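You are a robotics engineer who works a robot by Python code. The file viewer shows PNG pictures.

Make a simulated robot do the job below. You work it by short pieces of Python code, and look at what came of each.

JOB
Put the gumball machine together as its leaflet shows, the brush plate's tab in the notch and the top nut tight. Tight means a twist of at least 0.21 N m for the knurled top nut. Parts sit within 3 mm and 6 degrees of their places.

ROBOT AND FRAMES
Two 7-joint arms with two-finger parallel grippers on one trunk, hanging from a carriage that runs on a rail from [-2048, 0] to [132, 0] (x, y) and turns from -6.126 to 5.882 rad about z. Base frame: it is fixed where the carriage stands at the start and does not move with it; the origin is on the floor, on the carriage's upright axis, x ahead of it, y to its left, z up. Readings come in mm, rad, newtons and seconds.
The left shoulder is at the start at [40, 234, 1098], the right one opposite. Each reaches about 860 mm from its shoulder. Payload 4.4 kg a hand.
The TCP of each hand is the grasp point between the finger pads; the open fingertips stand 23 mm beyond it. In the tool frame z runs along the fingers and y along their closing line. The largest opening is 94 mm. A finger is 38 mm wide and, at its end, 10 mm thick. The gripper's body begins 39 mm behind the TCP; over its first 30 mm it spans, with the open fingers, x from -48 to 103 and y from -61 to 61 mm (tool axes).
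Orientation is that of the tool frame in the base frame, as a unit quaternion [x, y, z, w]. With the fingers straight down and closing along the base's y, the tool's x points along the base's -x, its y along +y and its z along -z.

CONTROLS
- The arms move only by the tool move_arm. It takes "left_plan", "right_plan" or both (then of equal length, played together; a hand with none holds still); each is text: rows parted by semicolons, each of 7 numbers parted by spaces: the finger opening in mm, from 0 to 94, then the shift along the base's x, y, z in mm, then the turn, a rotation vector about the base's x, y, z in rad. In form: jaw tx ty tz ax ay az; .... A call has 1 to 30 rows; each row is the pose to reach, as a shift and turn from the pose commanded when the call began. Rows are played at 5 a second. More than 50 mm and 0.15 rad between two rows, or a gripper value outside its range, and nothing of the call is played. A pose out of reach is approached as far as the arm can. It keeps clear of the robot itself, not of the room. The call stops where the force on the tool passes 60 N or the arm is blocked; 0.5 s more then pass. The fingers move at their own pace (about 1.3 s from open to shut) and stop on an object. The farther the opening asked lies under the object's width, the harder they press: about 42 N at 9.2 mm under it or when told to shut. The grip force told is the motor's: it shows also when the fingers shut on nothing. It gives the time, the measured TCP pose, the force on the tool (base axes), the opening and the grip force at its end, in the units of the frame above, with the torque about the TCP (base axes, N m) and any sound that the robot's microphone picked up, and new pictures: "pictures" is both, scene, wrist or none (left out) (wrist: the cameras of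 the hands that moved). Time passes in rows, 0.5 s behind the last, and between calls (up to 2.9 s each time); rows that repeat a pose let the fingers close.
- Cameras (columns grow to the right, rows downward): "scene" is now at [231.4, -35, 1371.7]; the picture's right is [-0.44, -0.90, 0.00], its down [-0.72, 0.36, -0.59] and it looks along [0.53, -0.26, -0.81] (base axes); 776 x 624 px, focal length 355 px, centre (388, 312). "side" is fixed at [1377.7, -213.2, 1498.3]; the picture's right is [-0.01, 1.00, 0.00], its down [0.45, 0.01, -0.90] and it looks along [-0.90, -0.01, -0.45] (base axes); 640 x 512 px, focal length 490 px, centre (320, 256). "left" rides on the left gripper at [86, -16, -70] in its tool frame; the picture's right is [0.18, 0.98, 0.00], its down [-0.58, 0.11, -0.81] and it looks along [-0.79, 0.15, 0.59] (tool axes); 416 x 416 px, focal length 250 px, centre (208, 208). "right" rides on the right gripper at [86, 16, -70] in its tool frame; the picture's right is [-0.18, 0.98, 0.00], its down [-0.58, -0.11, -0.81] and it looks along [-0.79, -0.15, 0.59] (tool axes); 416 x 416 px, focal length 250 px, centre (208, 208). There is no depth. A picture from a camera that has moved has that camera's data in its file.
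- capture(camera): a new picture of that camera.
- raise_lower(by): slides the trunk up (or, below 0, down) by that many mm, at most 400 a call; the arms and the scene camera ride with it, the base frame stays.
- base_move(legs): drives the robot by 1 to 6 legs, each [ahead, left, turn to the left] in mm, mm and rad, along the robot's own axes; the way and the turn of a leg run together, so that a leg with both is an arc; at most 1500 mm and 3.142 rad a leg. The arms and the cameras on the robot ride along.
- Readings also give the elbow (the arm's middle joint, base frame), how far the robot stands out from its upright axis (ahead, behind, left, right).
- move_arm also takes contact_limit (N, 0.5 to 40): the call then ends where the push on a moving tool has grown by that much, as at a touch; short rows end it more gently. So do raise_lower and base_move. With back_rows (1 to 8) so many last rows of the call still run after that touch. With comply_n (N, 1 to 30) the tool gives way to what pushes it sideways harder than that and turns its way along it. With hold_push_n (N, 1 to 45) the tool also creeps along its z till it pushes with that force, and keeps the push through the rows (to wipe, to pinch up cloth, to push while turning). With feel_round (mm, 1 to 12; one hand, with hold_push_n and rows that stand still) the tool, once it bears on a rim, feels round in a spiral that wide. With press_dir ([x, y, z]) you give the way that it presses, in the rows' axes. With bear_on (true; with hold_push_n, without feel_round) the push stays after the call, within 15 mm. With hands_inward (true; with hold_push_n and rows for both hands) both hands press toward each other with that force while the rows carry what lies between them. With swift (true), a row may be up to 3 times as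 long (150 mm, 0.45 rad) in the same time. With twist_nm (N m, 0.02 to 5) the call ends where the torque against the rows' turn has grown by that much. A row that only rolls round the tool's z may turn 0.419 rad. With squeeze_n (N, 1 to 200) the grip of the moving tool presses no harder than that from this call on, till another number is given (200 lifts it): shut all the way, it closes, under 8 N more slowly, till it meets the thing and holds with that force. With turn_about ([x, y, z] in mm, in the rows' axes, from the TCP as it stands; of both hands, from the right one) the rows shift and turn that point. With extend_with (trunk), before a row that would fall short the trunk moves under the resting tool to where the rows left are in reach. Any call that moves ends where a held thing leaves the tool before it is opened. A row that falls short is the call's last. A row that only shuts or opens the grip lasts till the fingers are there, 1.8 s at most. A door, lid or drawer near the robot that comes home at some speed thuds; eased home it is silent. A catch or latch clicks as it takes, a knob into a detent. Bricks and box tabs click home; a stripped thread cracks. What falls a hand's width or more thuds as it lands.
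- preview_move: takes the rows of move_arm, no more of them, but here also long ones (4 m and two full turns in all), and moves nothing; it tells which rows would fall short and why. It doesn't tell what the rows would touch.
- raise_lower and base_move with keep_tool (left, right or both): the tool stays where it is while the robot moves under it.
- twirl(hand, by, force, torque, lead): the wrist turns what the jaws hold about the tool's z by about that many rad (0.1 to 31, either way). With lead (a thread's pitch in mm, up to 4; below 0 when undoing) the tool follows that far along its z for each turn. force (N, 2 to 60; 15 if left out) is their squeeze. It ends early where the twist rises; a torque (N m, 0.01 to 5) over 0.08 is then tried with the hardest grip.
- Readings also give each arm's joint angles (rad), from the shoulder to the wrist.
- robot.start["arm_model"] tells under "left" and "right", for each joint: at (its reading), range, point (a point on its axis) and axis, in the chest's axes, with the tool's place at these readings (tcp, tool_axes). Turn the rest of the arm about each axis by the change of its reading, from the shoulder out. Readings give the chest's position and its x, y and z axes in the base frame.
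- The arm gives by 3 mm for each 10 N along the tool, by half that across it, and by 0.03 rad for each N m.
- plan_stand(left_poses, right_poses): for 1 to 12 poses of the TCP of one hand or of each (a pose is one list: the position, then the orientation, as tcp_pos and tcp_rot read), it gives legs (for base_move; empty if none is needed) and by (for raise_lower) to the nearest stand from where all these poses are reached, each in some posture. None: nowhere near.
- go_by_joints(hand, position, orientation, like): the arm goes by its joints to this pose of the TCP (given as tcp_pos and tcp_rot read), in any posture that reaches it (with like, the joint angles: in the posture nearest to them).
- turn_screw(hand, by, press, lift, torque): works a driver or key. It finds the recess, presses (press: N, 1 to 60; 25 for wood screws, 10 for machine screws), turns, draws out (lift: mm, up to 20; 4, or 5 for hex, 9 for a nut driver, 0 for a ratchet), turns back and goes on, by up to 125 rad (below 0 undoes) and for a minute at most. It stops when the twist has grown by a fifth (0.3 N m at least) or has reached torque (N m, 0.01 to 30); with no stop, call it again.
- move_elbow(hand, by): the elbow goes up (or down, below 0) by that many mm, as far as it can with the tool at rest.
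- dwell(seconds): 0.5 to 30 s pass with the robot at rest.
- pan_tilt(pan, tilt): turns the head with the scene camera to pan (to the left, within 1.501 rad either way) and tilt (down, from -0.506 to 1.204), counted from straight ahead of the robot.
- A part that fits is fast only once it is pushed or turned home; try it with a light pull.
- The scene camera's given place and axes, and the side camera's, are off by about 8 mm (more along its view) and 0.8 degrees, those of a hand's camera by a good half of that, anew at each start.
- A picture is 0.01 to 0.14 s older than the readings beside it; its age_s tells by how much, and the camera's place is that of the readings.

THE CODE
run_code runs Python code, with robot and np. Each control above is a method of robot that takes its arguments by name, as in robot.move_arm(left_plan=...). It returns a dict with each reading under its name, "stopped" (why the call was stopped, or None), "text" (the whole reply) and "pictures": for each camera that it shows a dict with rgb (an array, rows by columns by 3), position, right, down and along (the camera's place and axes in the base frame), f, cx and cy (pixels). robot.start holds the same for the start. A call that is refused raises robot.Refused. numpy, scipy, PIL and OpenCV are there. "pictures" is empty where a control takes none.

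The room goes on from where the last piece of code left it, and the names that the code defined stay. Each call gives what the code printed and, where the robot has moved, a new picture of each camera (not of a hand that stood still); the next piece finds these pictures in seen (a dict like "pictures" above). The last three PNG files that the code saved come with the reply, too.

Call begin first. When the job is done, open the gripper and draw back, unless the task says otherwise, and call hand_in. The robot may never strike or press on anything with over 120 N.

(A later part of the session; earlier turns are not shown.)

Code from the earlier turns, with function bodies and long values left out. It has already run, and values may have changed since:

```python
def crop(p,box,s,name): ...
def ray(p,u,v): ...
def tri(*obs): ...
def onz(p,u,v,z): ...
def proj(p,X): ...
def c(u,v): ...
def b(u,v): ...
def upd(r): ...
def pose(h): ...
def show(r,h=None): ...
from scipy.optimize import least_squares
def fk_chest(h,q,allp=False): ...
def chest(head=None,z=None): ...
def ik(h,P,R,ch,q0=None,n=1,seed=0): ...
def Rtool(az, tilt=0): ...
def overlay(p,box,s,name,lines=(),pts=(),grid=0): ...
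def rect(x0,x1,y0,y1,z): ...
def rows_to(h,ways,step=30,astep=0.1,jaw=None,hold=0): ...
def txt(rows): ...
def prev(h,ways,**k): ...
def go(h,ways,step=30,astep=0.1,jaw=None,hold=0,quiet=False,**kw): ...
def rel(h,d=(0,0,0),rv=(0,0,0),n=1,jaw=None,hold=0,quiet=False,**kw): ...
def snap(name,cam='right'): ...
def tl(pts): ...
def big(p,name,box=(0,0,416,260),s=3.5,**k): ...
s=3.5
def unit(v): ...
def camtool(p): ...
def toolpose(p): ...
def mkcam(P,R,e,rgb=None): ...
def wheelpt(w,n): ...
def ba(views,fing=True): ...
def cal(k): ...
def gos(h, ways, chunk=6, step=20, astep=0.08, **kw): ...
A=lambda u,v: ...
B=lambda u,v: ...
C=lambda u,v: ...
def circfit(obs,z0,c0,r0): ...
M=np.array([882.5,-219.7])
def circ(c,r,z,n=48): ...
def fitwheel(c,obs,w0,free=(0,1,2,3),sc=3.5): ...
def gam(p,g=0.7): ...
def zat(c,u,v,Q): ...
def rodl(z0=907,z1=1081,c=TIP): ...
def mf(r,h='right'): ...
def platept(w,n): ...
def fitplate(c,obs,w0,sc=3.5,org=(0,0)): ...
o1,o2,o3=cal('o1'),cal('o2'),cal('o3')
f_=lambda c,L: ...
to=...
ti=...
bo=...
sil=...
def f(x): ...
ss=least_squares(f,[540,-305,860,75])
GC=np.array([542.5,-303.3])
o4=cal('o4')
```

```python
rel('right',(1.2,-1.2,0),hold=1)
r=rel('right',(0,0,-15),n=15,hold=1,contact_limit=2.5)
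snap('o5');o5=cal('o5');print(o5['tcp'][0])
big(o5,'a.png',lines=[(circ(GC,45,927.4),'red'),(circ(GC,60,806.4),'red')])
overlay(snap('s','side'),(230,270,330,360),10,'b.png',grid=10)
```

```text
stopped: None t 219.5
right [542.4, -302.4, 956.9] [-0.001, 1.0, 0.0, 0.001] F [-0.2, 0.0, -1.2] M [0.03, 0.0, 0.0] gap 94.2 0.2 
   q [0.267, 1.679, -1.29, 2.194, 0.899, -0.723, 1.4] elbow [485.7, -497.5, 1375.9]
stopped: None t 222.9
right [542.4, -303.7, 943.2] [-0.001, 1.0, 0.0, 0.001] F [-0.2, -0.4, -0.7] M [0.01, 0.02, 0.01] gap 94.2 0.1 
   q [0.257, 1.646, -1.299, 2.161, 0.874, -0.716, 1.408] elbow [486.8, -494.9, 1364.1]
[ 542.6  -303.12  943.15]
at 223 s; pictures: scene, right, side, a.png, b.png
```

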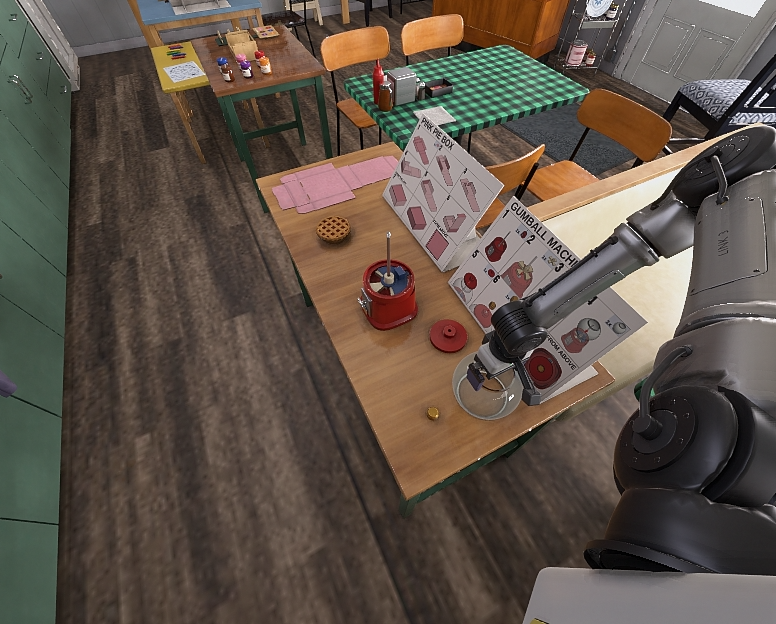

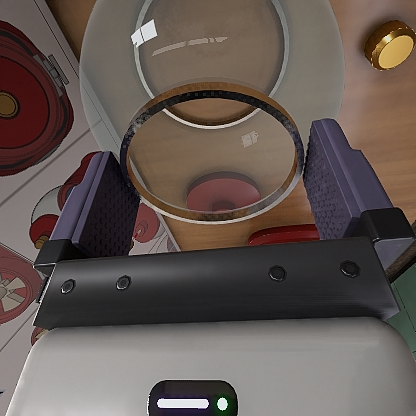

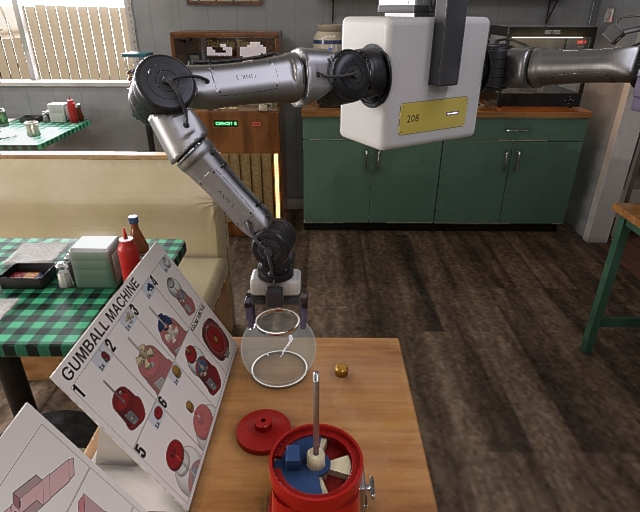

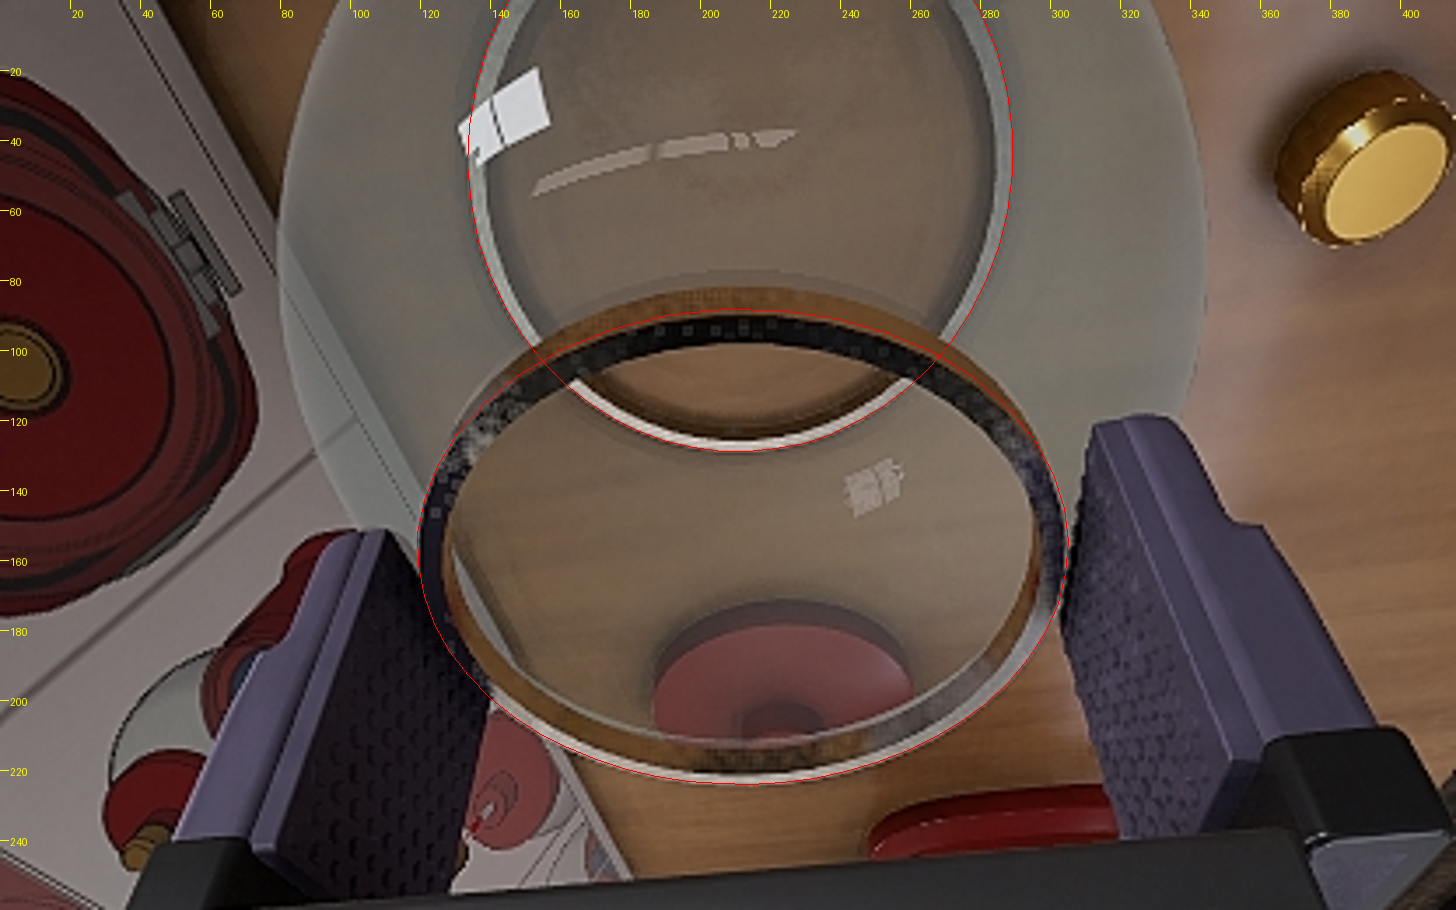

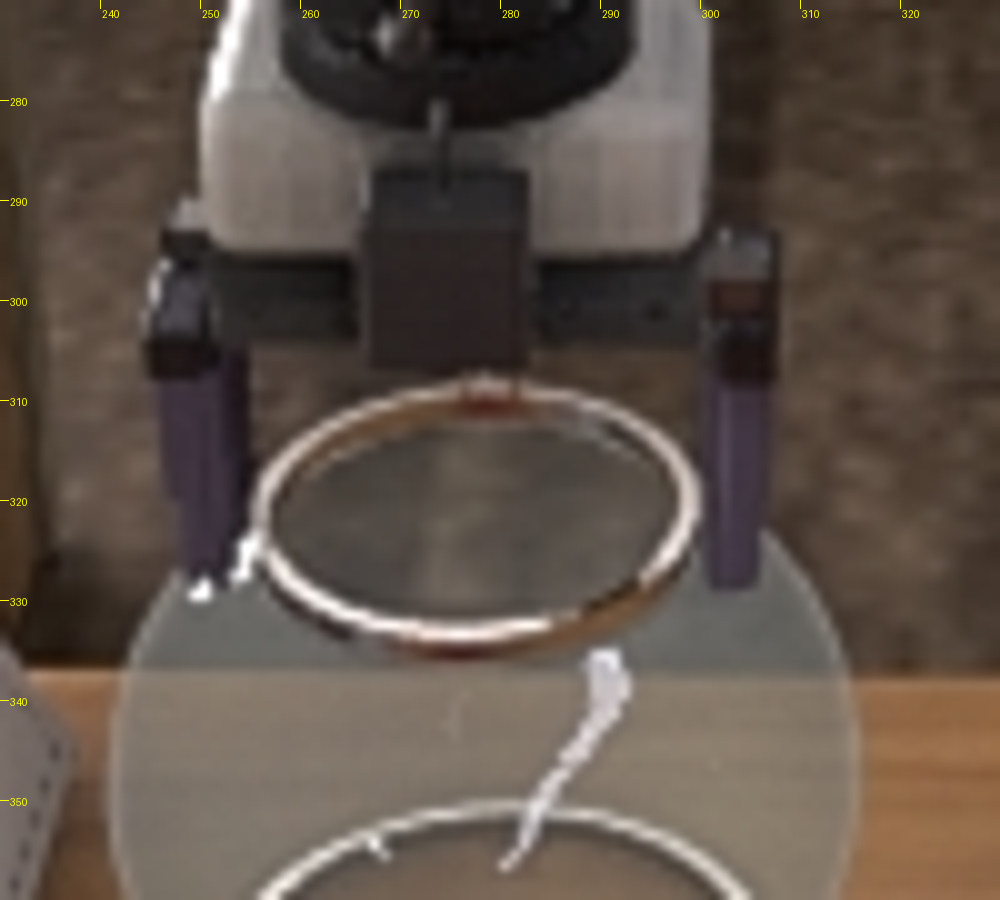

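```python
r=rel('right',(0,0,-4),n=8,hold=1,contact_limit=2.5)
zt=pose('right')[0][2]
rel('right',(0,0,2.2),hold=2)
r=rel('right',jaw=60,hold=7,squeeze_n=32)
snap('o6');o6=cal('o6')
r=rel('right',(0,0,6),n=6,hold=5);print(mf(r))
snap('o7');o7=cal('o7')
GT=o6['tcp'][1].inv().apply(np.r_[GC,927.4]-o6['tcp'][0]);print(GT)
def globel(c):
    P,R=c['tcp'];T=lambda L:[P+R.apply(GT+np.array(v)) for v in L]
    return [(T(circ((0,0),45,0)),'red'),(T(circ((0,0),60,121)),'red')]
big(o6,'a.png',lines=globel(o6));big(o7,'b.png',lines=globel(o7))
```

```text
stopped: stopped in row 9 (right hand): the force on the tool changed by as much as was asked; the commanded pose now lies on the row's line, as far along as the tool got t 225.5
right [541.7, -303.5, 939.5] [-0.001, 1.0, 0.0, 0.001] F [0.4, 1.5, 0.0] M [0.01, -0.03, -0.02] gap 94.2 0.0 
   q [0.255, 1.639, -1.3, 2.154, 0.869, -0.714, 1.41] elbow [487.1, -493.0, 1361.8]
stopped: None t 226.2
right [541.3, -302.4, 942.4] [-0.001, 1.0, 0.0, 0.001] F [-0.3, -0.1, -0.2] M [-0.01, -0.01, 0.0] gap 94.2 0.0 
   q [0.255, 1.644, -1.299, 2.161, 0.873, -0.714, 1.408] elbow [486.8, -495.0, 1362.5]
stopped: None t 228.4
right [541.4, -302.4, 942.4] [-0.001, 1.0, 0.0, 0.001] F [-0.2, -0.3, -0.1] M [0.01, -0.04, 0.0] gap 89.5 28.6 
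   q [0.255, 1.644, -1.299, 2.161, 0.873, -0.714, 1.408] elbow [486.8, -495.0, 1362.5]
stopped: None t 230.7
right [542.4, -303.9, 947.6] [-0.001, 1.0, 0.0, 0.001] F [0.1, 0.3, -2.2] M [0.02, -0.04, 0.0] gap 89.5 28.7 
   q [0.257, 1.658, -1.295, 2.173, 0.88, -0.716, 1.407] elbow [484.6, -493.7, 1366.9]
[-0.1   0.03 -1.77]
[ 0.08 -1.36 14.56]
at 231 s; pictures: scene, right, side, a.png, b.png
```

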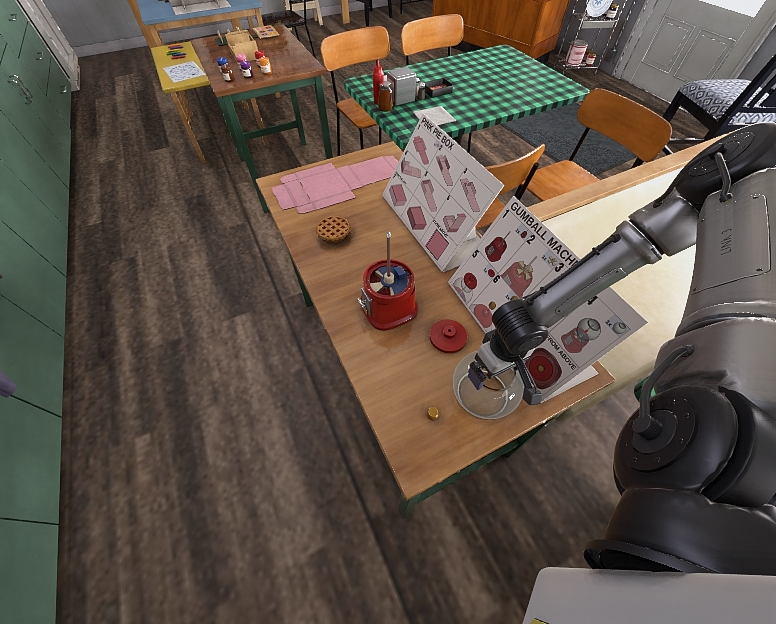

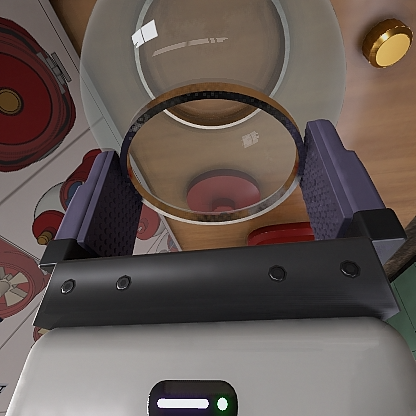

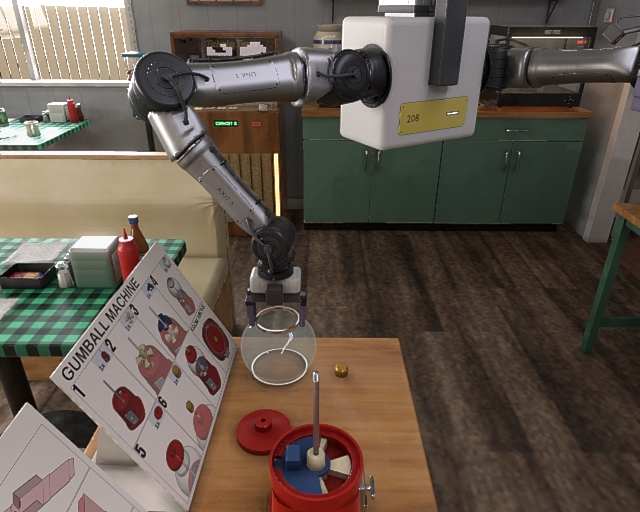

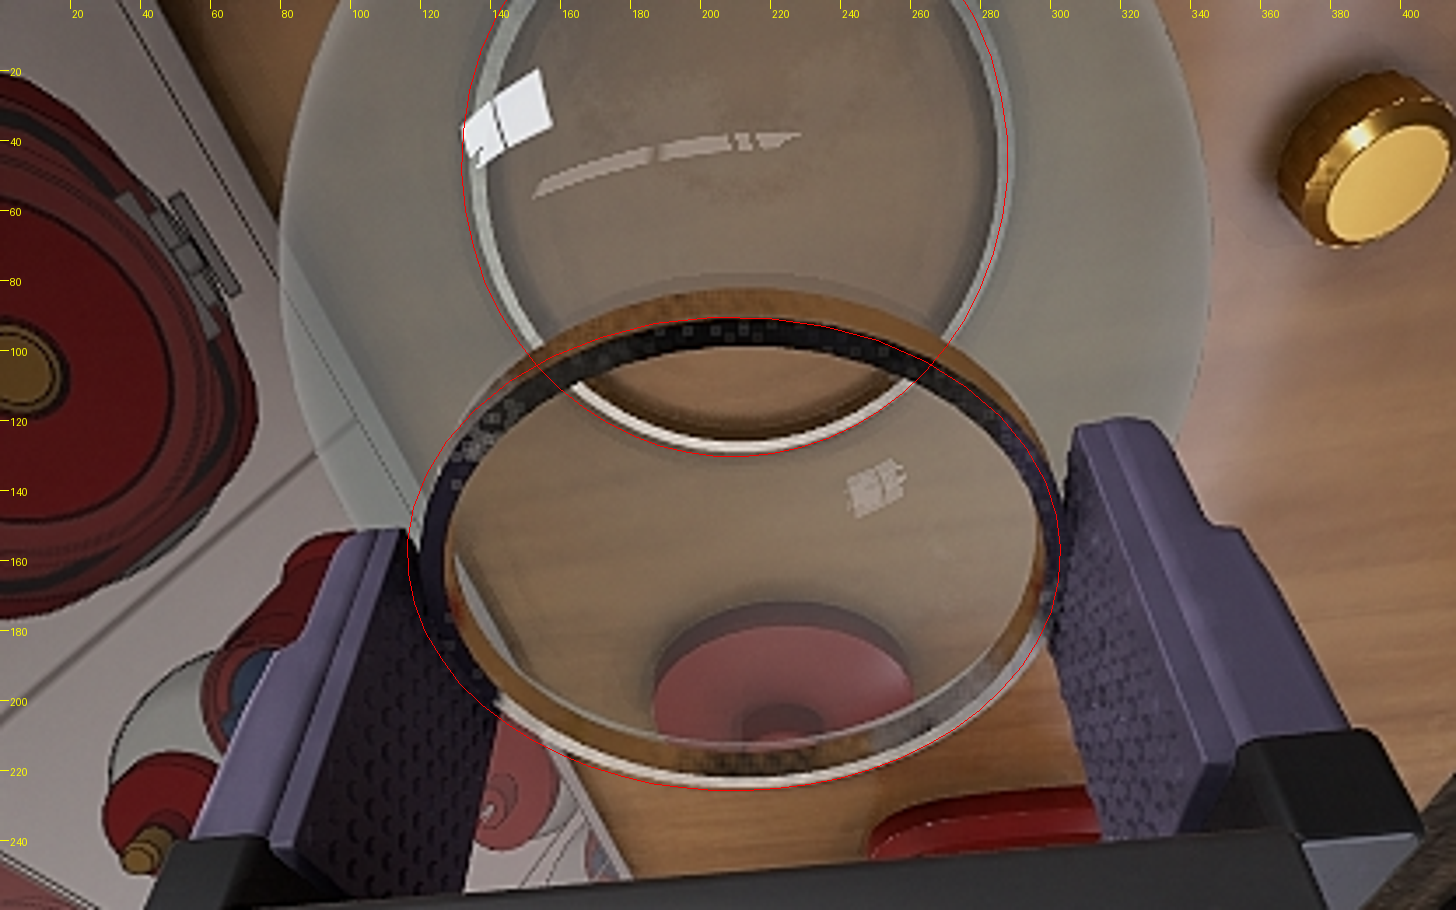

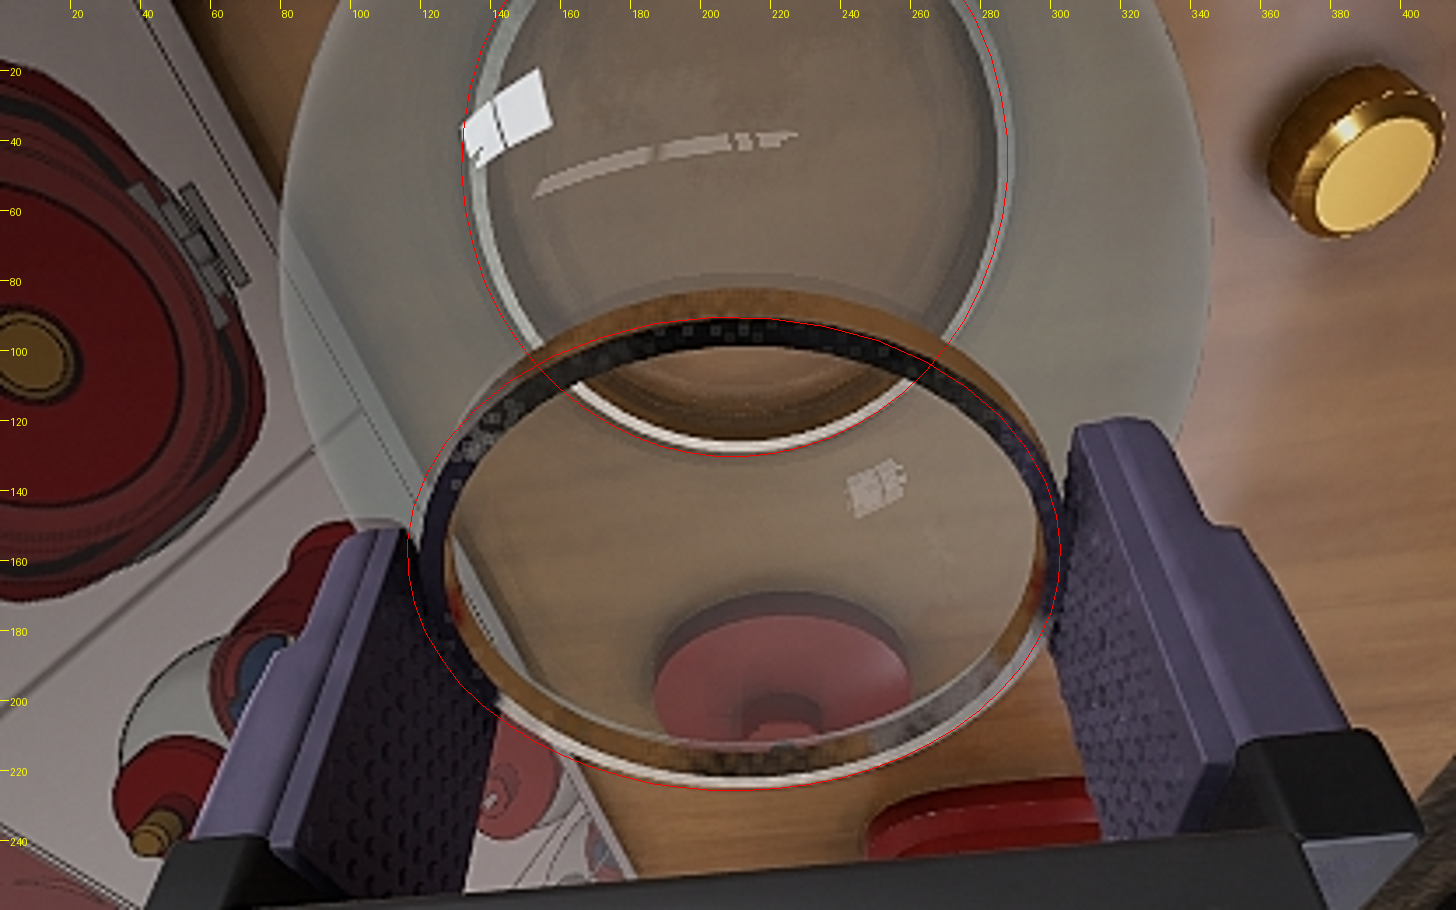

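```python
GT=np.array([0.3,0,15.0])
w=[((545,-290,1000),Rtool(np.pi,0)),((700,-230,1030),None),((740,-220,1250),None),((882.5,-219.7,1250),None)]
prev('right',w+[((882.5,-219.7,1056),None)])
gos('right',w,step=14,chunk=10)
snap('o8');o8=cal('o8')
big(o8,'a.png',lines=globel(o8)+rodl(934)+[(circ(M,62.5,922.6),'cyan')])
```

```text
every row is in reach
stopped: None t 242.7
right [882.0, -219.4, 1249.3] [0.002, 1.0, -0.002, -0.001] F [-1.2, 0.0, -1.6] M [-0.02, -0.02, -0.06] gap 89.5 28.7 
   q [1.155, 1.107, -0.763, 1.26, 1.25, -1.918, 0.576] elbow [604.2, -362.5, 1312.8]
at 243 s; pictures: scene, right, side, a.png
```

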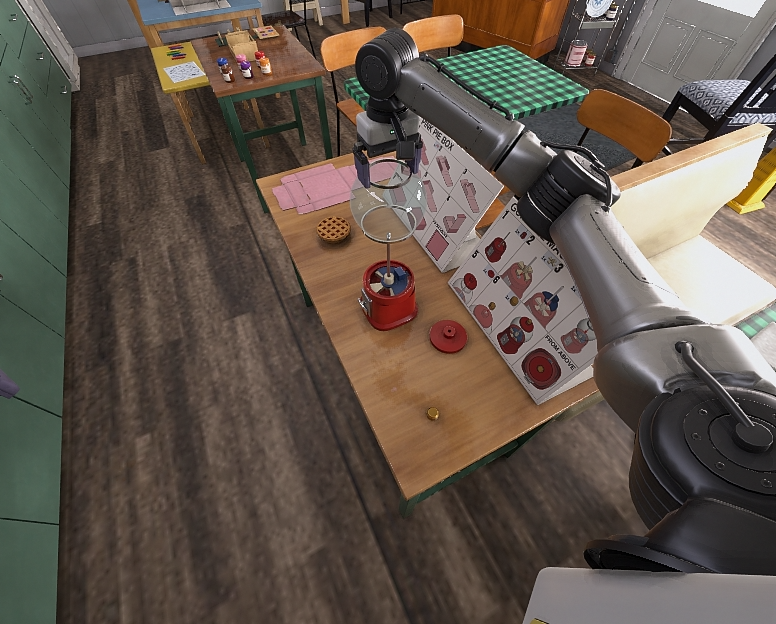

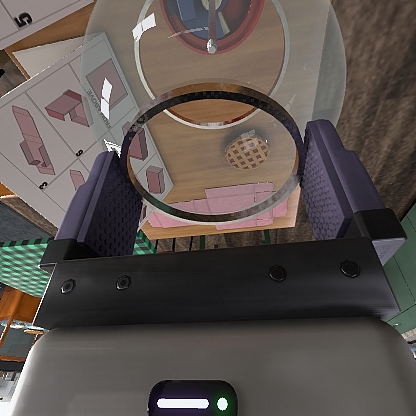

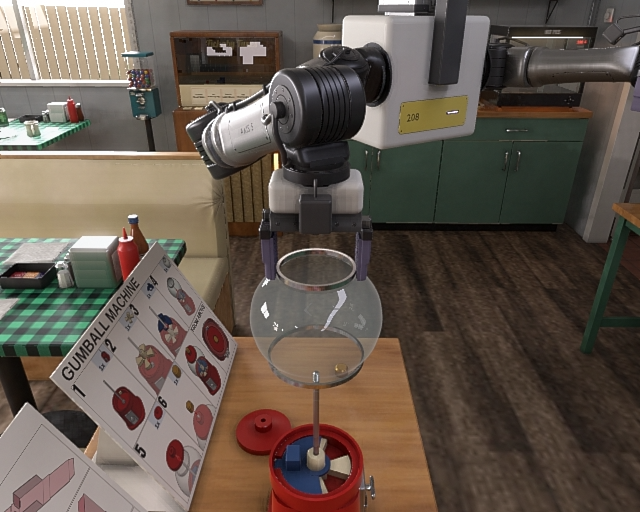

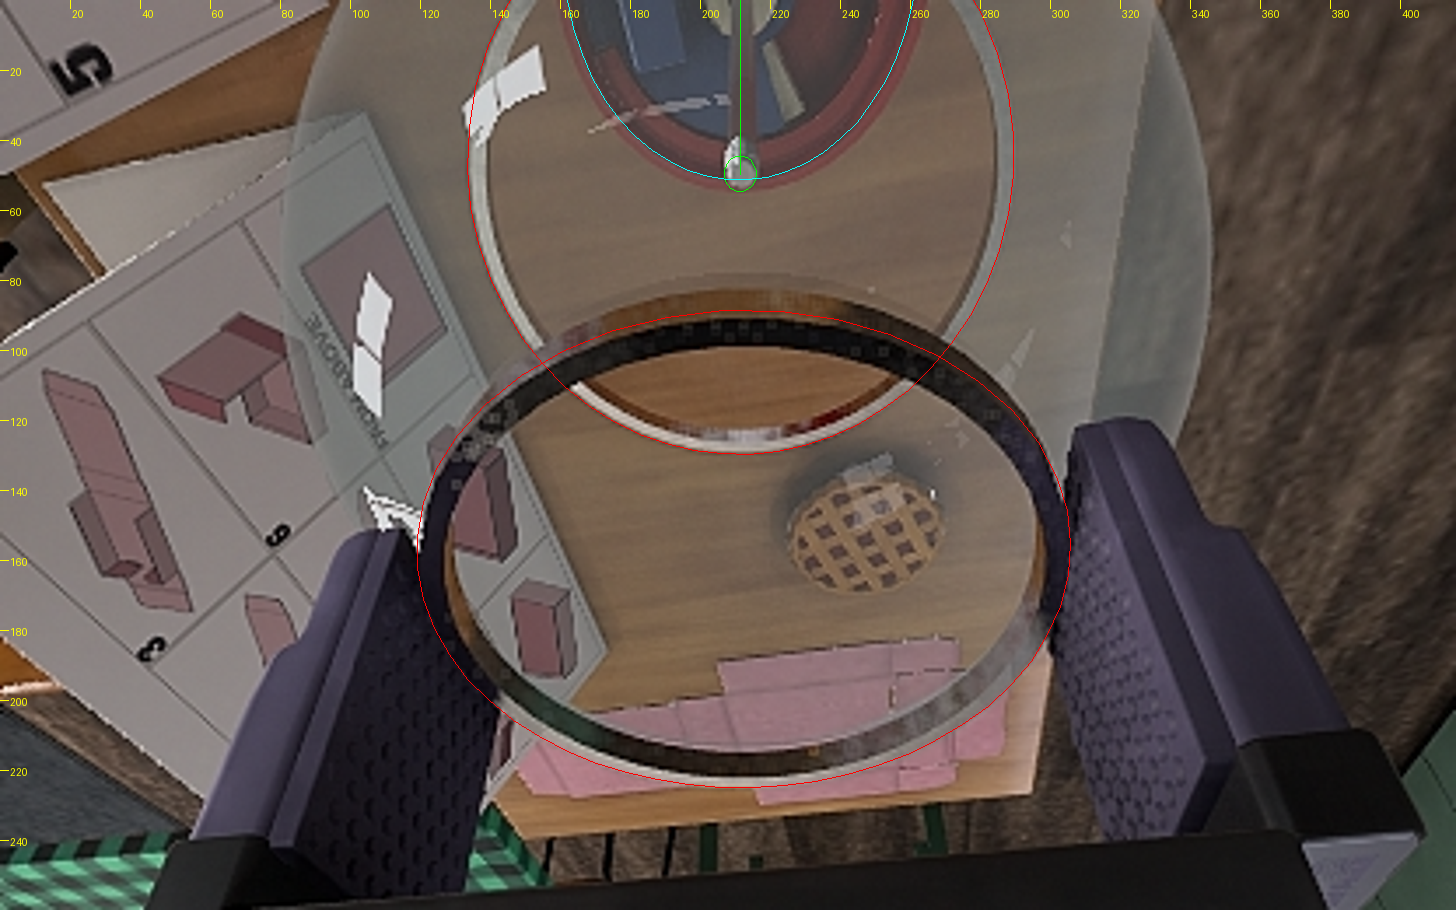

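```python
gos('right',[((882.5,-219.7,1110),Rtool(np.pi,0))],step=10,chunk=8,contact_limit=5)
go('right',((882.5,-219.7,1072),Rtool(np.pi,0)),step=5,hold=2,contact_limit=3)
snap('o9');o9=cal('o9');print(o9['tcp'][0])
big(o9,'a.png',lines=globel(o9)+rodl(934)+[(circ(M,62.5,922.6),'cyan')])
overlay(snap('s','side'),(240,350,400,512),6,'b.png',grid=10)
overlay(snap('s','scene'),(340,220,440,340),8,'c.png',grid=10)
```

```text
stopped: None t 249.0
right [881.3, -219.4, 1110.1] [-0.003, 1.0, -0.001, -0.001] F [-0.2, -0.1, -2.7] M [-0.02, -0.01, 0.03] gap 89.5 29.2 
   q [0.909, 1.093, -0.801, 1.229, 1.244, -1.628, 0.559] elbow [593.7, -366.7, 1263.8]
stopped: None t 251.4
right [882.6, -218.9, 1071.9] [-0.002, 1.0, -0.001, -0.001] F [1.0, 0.5, -2.0] M [0.0, 0.01, 0.02] gap 89.5 29.4 
   q [0.859, 1.063, -0.806, 1.182, 1.229, -1.557, 0.538] elbow [591.3, -360.7, 1251.3]
[ 883.34 -218.52 1071.77]
at 251 s; pictures: scene, right, side, a.png, b.png, c.png
```

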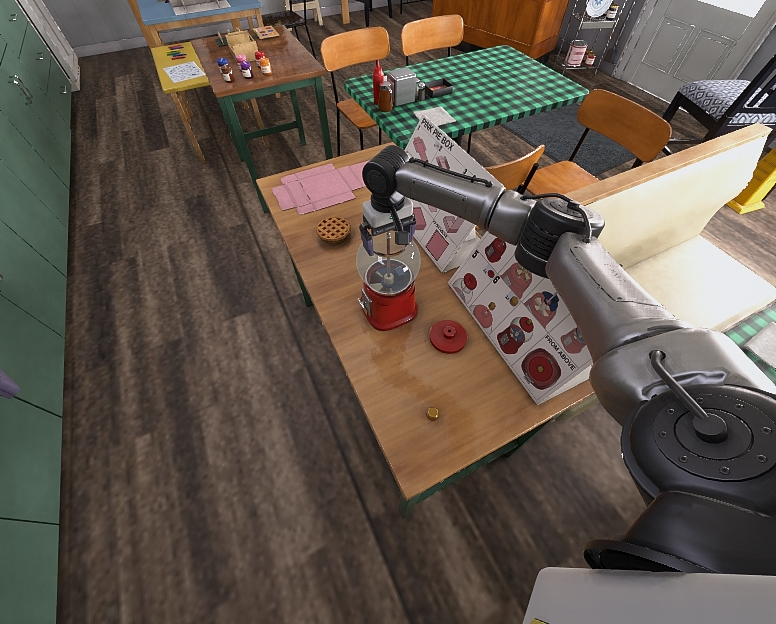

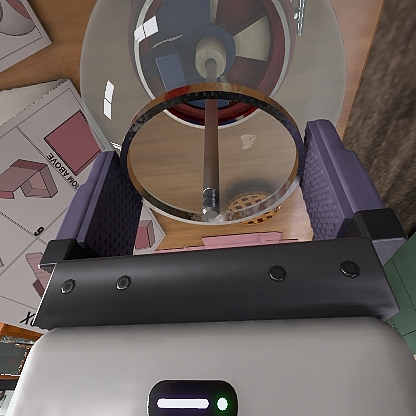

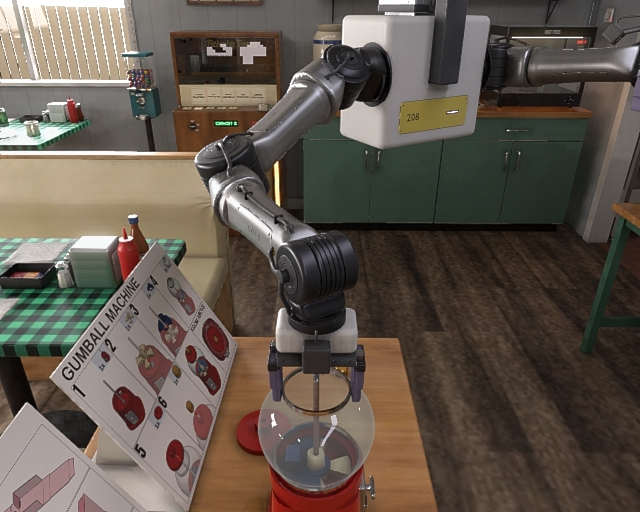

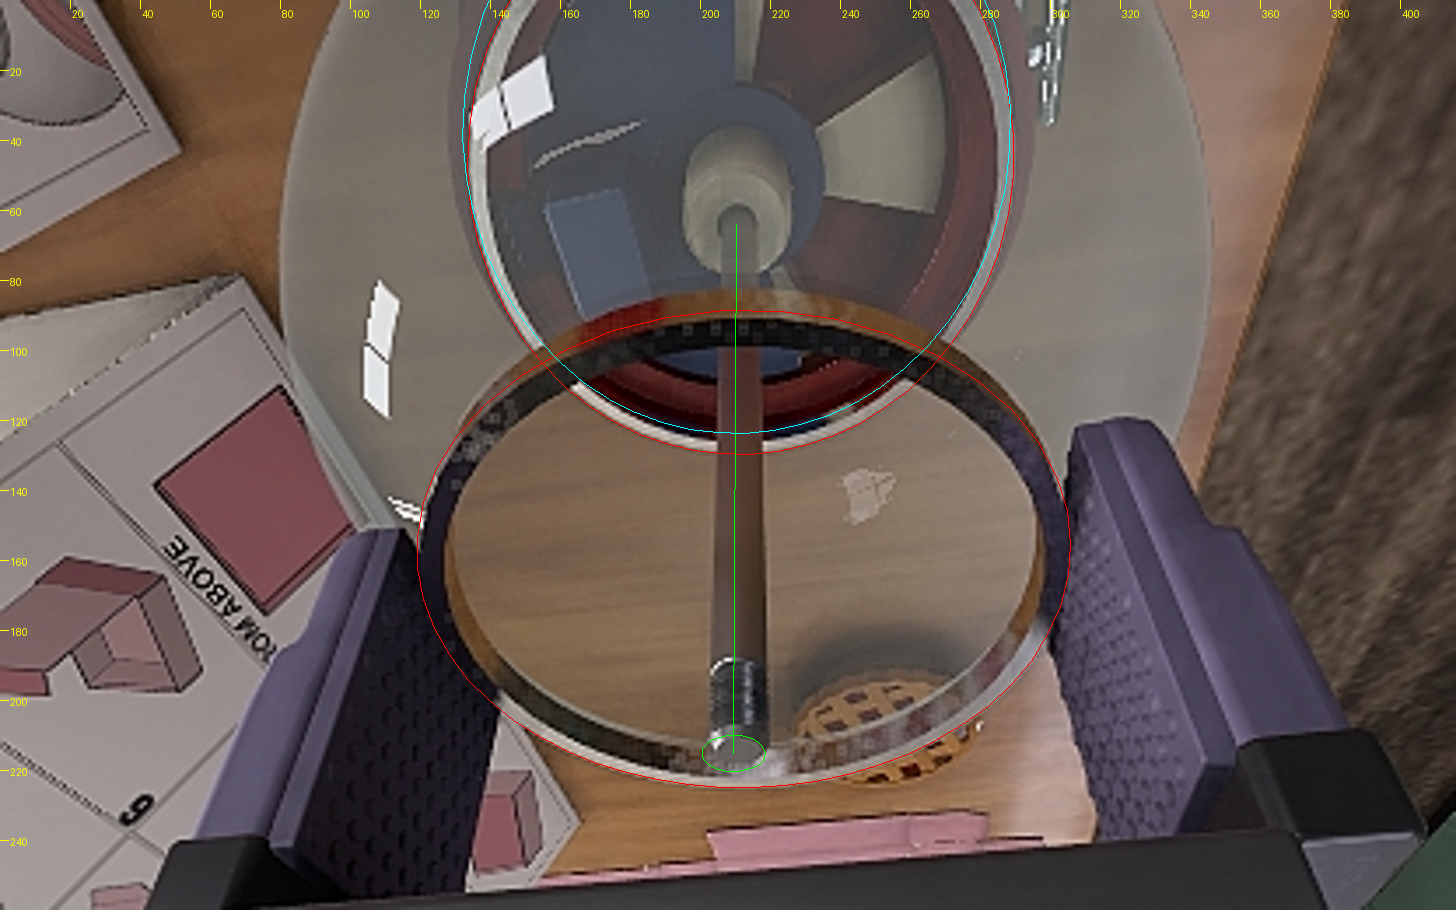

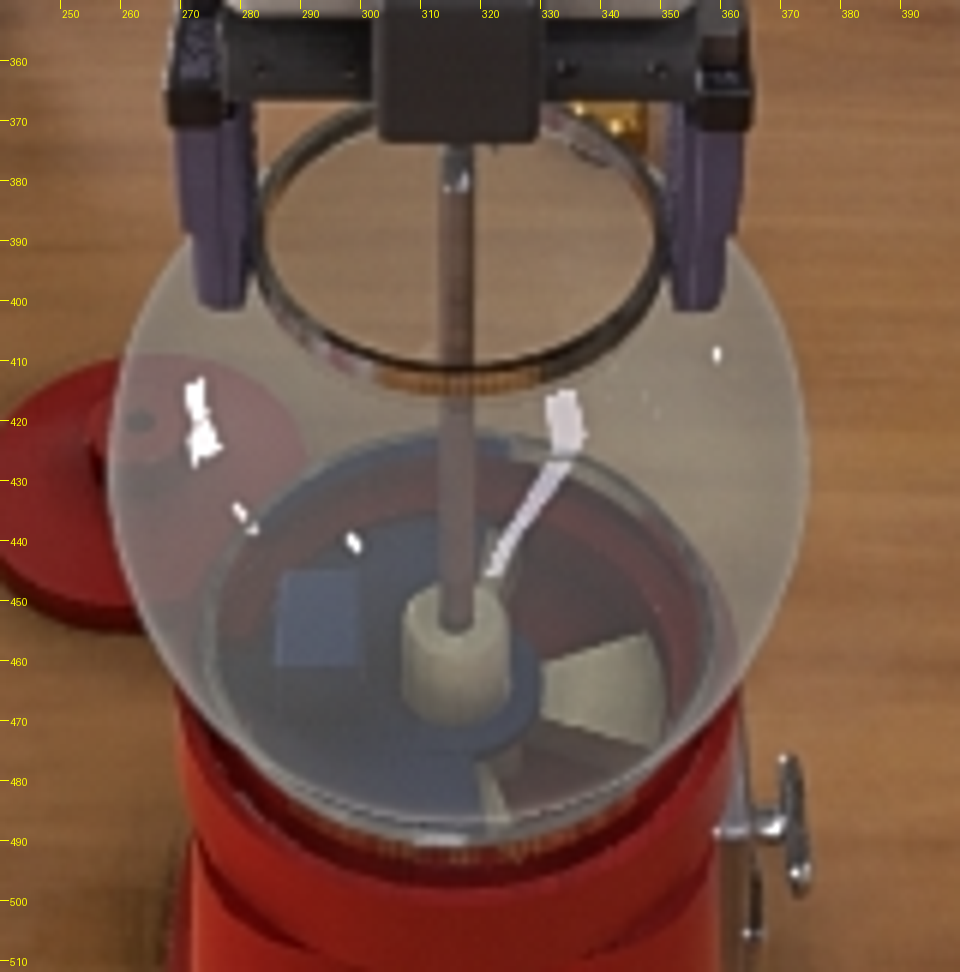

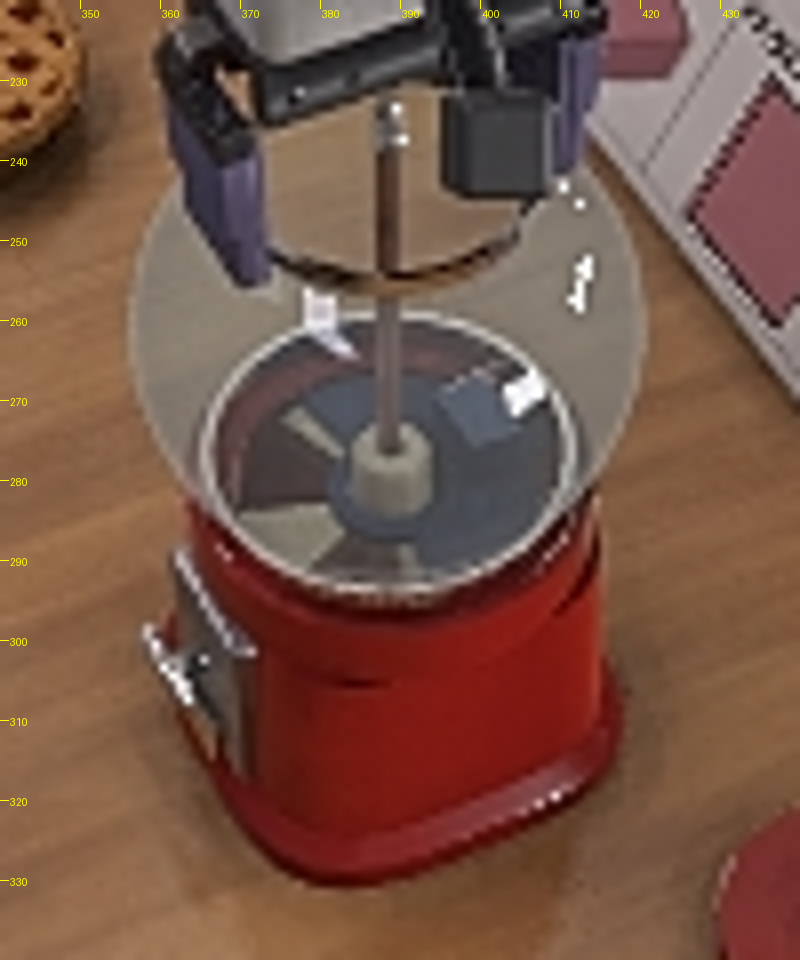

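```python
rel('right',(-0.3,-0.5,0),hold=1)
r=rel('right',(0,0,-20),n=25,hold=1,contact_limit=4)
r=upd(robot.dwell(seconds=1));print(mf(r))
snap('o10');o10=cal('o10');print(o10['tcp'][0])
big(o10,'a.png',lines=globel(o10)+rodl(934)+[(circ(M,62.5,922.6),'cyan')])
overlay(snap('s','side'),(240,350,400,512),6,'b.png',grid=10)
```

```text
stopped: None t 252.0
right [882.8, -221.3, 1073.0] [-0.002, 1.0, -0.001, -0.001] F [-0.4, 0.4, -1.6] M [-0.01, -0.02, -0.01] gap 89.5 28.5 
   q [0.857, 1.066, -0.806, 1.185, 1.23, -1.557, 0.538] elbow [588.7, -363.1, 1251.7]
stopped: stopped in row 19 (right hand): the force on the tool changed by as much as was asked; the commanded pose now lies on the row's line, as far along as the tool got t 256.3
right [883.2, -219.7, 1061.0] [-0.002, 1.0, -0.001, -0.001] F [0.2, -1.0, -2.4] M [0.03, -0.01, 0.01] gap 89.5 28.7 
   q [0.871, 1.068, -0.855, 1.168, 1.25, -1.524, 0.536] elbow [589.1, -361.8, 1247.6]
[-0.25  0.1  -2.  ]
[ 883.74 -219.15 1060.71]
at 257 s; pictures: scene, right, side, a.png, b.png
```

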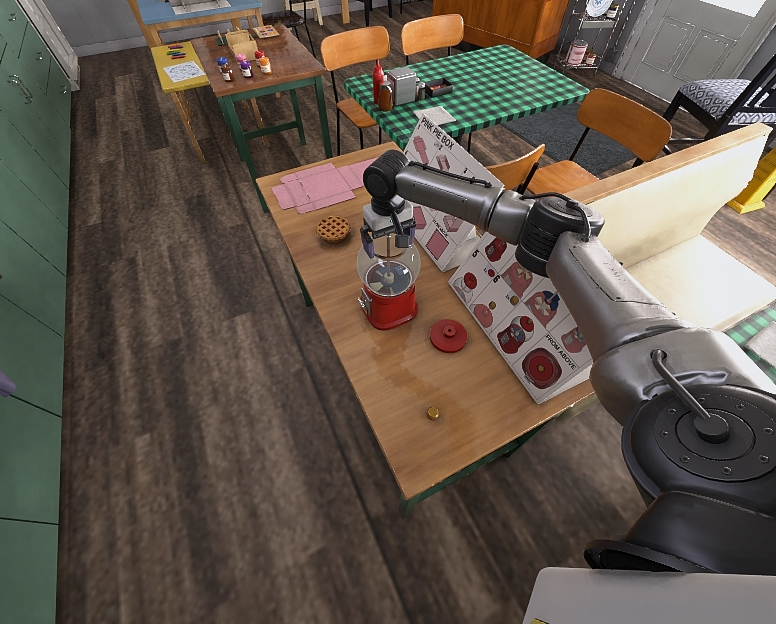

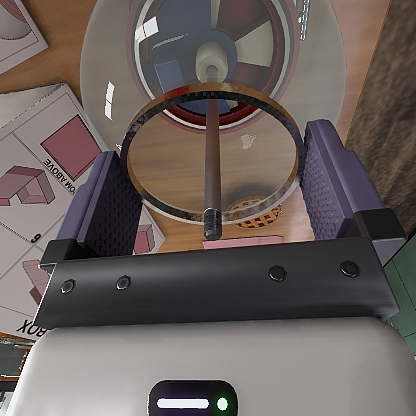

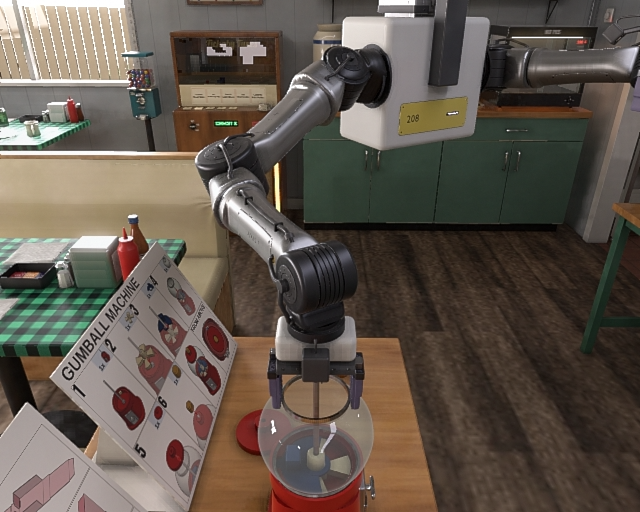

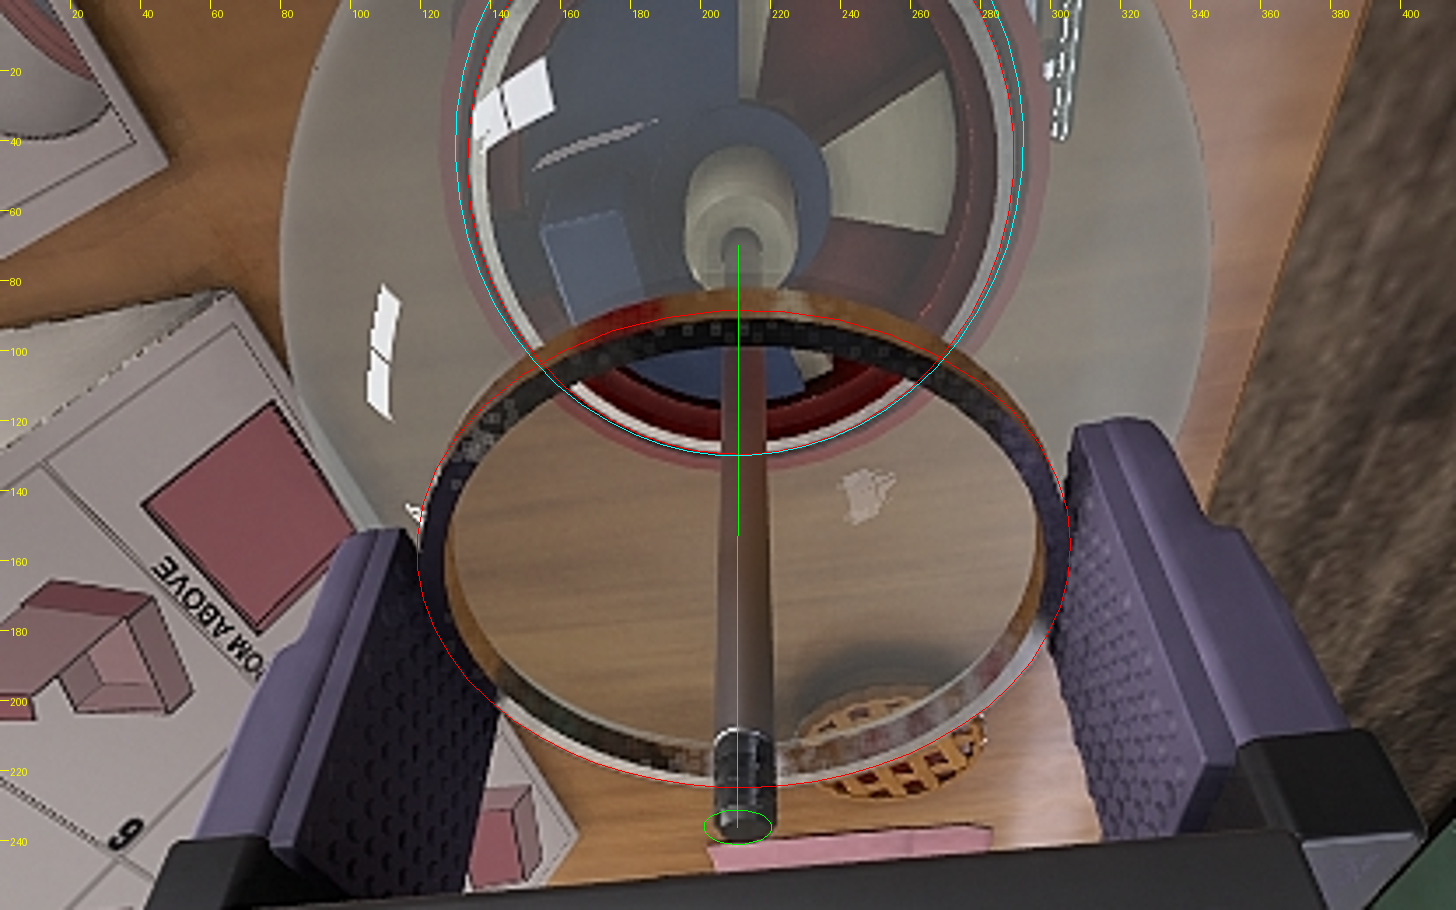

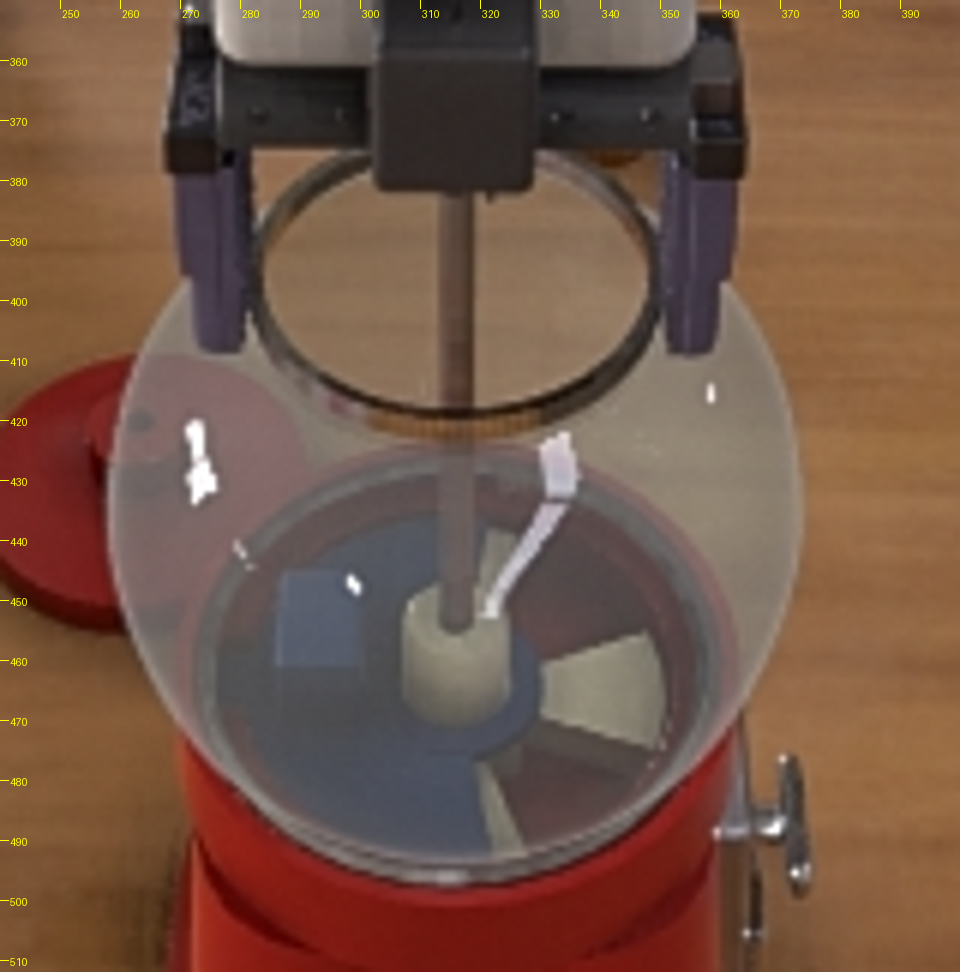

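```python
rel('right',(-0.6,0.3,0),hold=1,quiet=True)
for i in range(8):
    r=rel('right',(0,0,-0.8),hold=5,quiet=True);print(r['right_tcp_pos'],mf(r),r['right_moment'])
    if mf(r)[2]>1.0: break
```

```text
[883.7, -221.1, 1061.4] [-0.64 -0.12  2.41] [0.2, -0.06, -0.05]
at 259 s; pictures: scene, side
```

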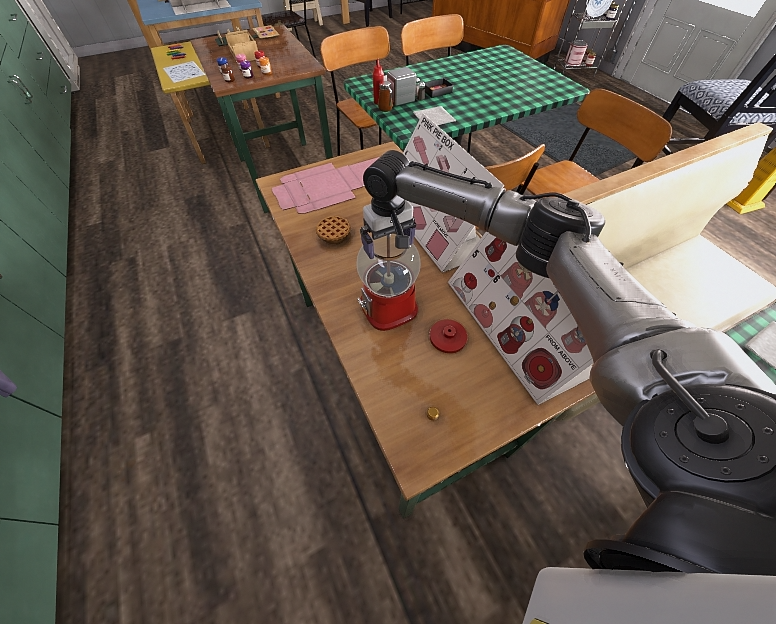

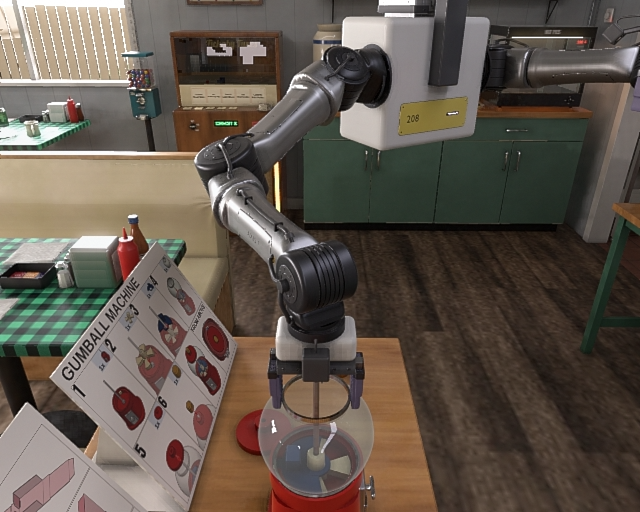

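```python
r=rel('right',jaw=94,hold=5)
r=rel('right',(0,0,60),n=15,contact_limit=4)
gos('right',[((850,-219.7,1140),Rtool(np.pi,0))],step=12)
snap('o11');o11=cal('o11')
gl=[(circ(M,45,1044),'red'),(circ(M,60,923),'red'),(circ(M,66.7,922.6),'cyan')]
big(o11,'a.png',lines=gl+rodl(934))
overlay(snap('s','side'),(240,350,400,512),6,'b.png',grid=10)
```

```text
stopped: None t 261.8
right [883.4, -221.1, 1061.5] [-0.002, 1.0, -0.001, -0.001] F [-0.2, 0.1, 1.2] M [-0.01, -0.01, 0.04] gap 93.9 0.1 
   q [0.867, 1.068, -0.853, 1.173, 1.25, -1.522, 0.539] elbow [591.5, -361.7, 1248.2]
stopped: None t 265.1
right [883.0, -221.2, 1120.2] [-0.002, 1.0, -0.001, -0.001] F [-0.6, -0.7, 0.1] M [0.02, 0.01, -0.03] gap 93.9 0.0 
   q [0.939, 1.105, -0.824, 1.236, 1.262, -1.639, 0.562] elbow [591.6, -368.7, 1268.8]
stopped: None t 266.4
right [848.5, -218.7, 1138.2] [0.003, 1.0, -0.001, 0.0] F [0.7, -0.3, 0.4] M [0.0, -0.02, 0.05] gap 93.9 0.0 
   q [0.885, 1.197, -0.796, 1.428, 1.318, -1.658, 0.679] elbow [577.5, -399.4, 1279.9]
at 266 s; pictures: scene, right, side, a.png, b.png
```

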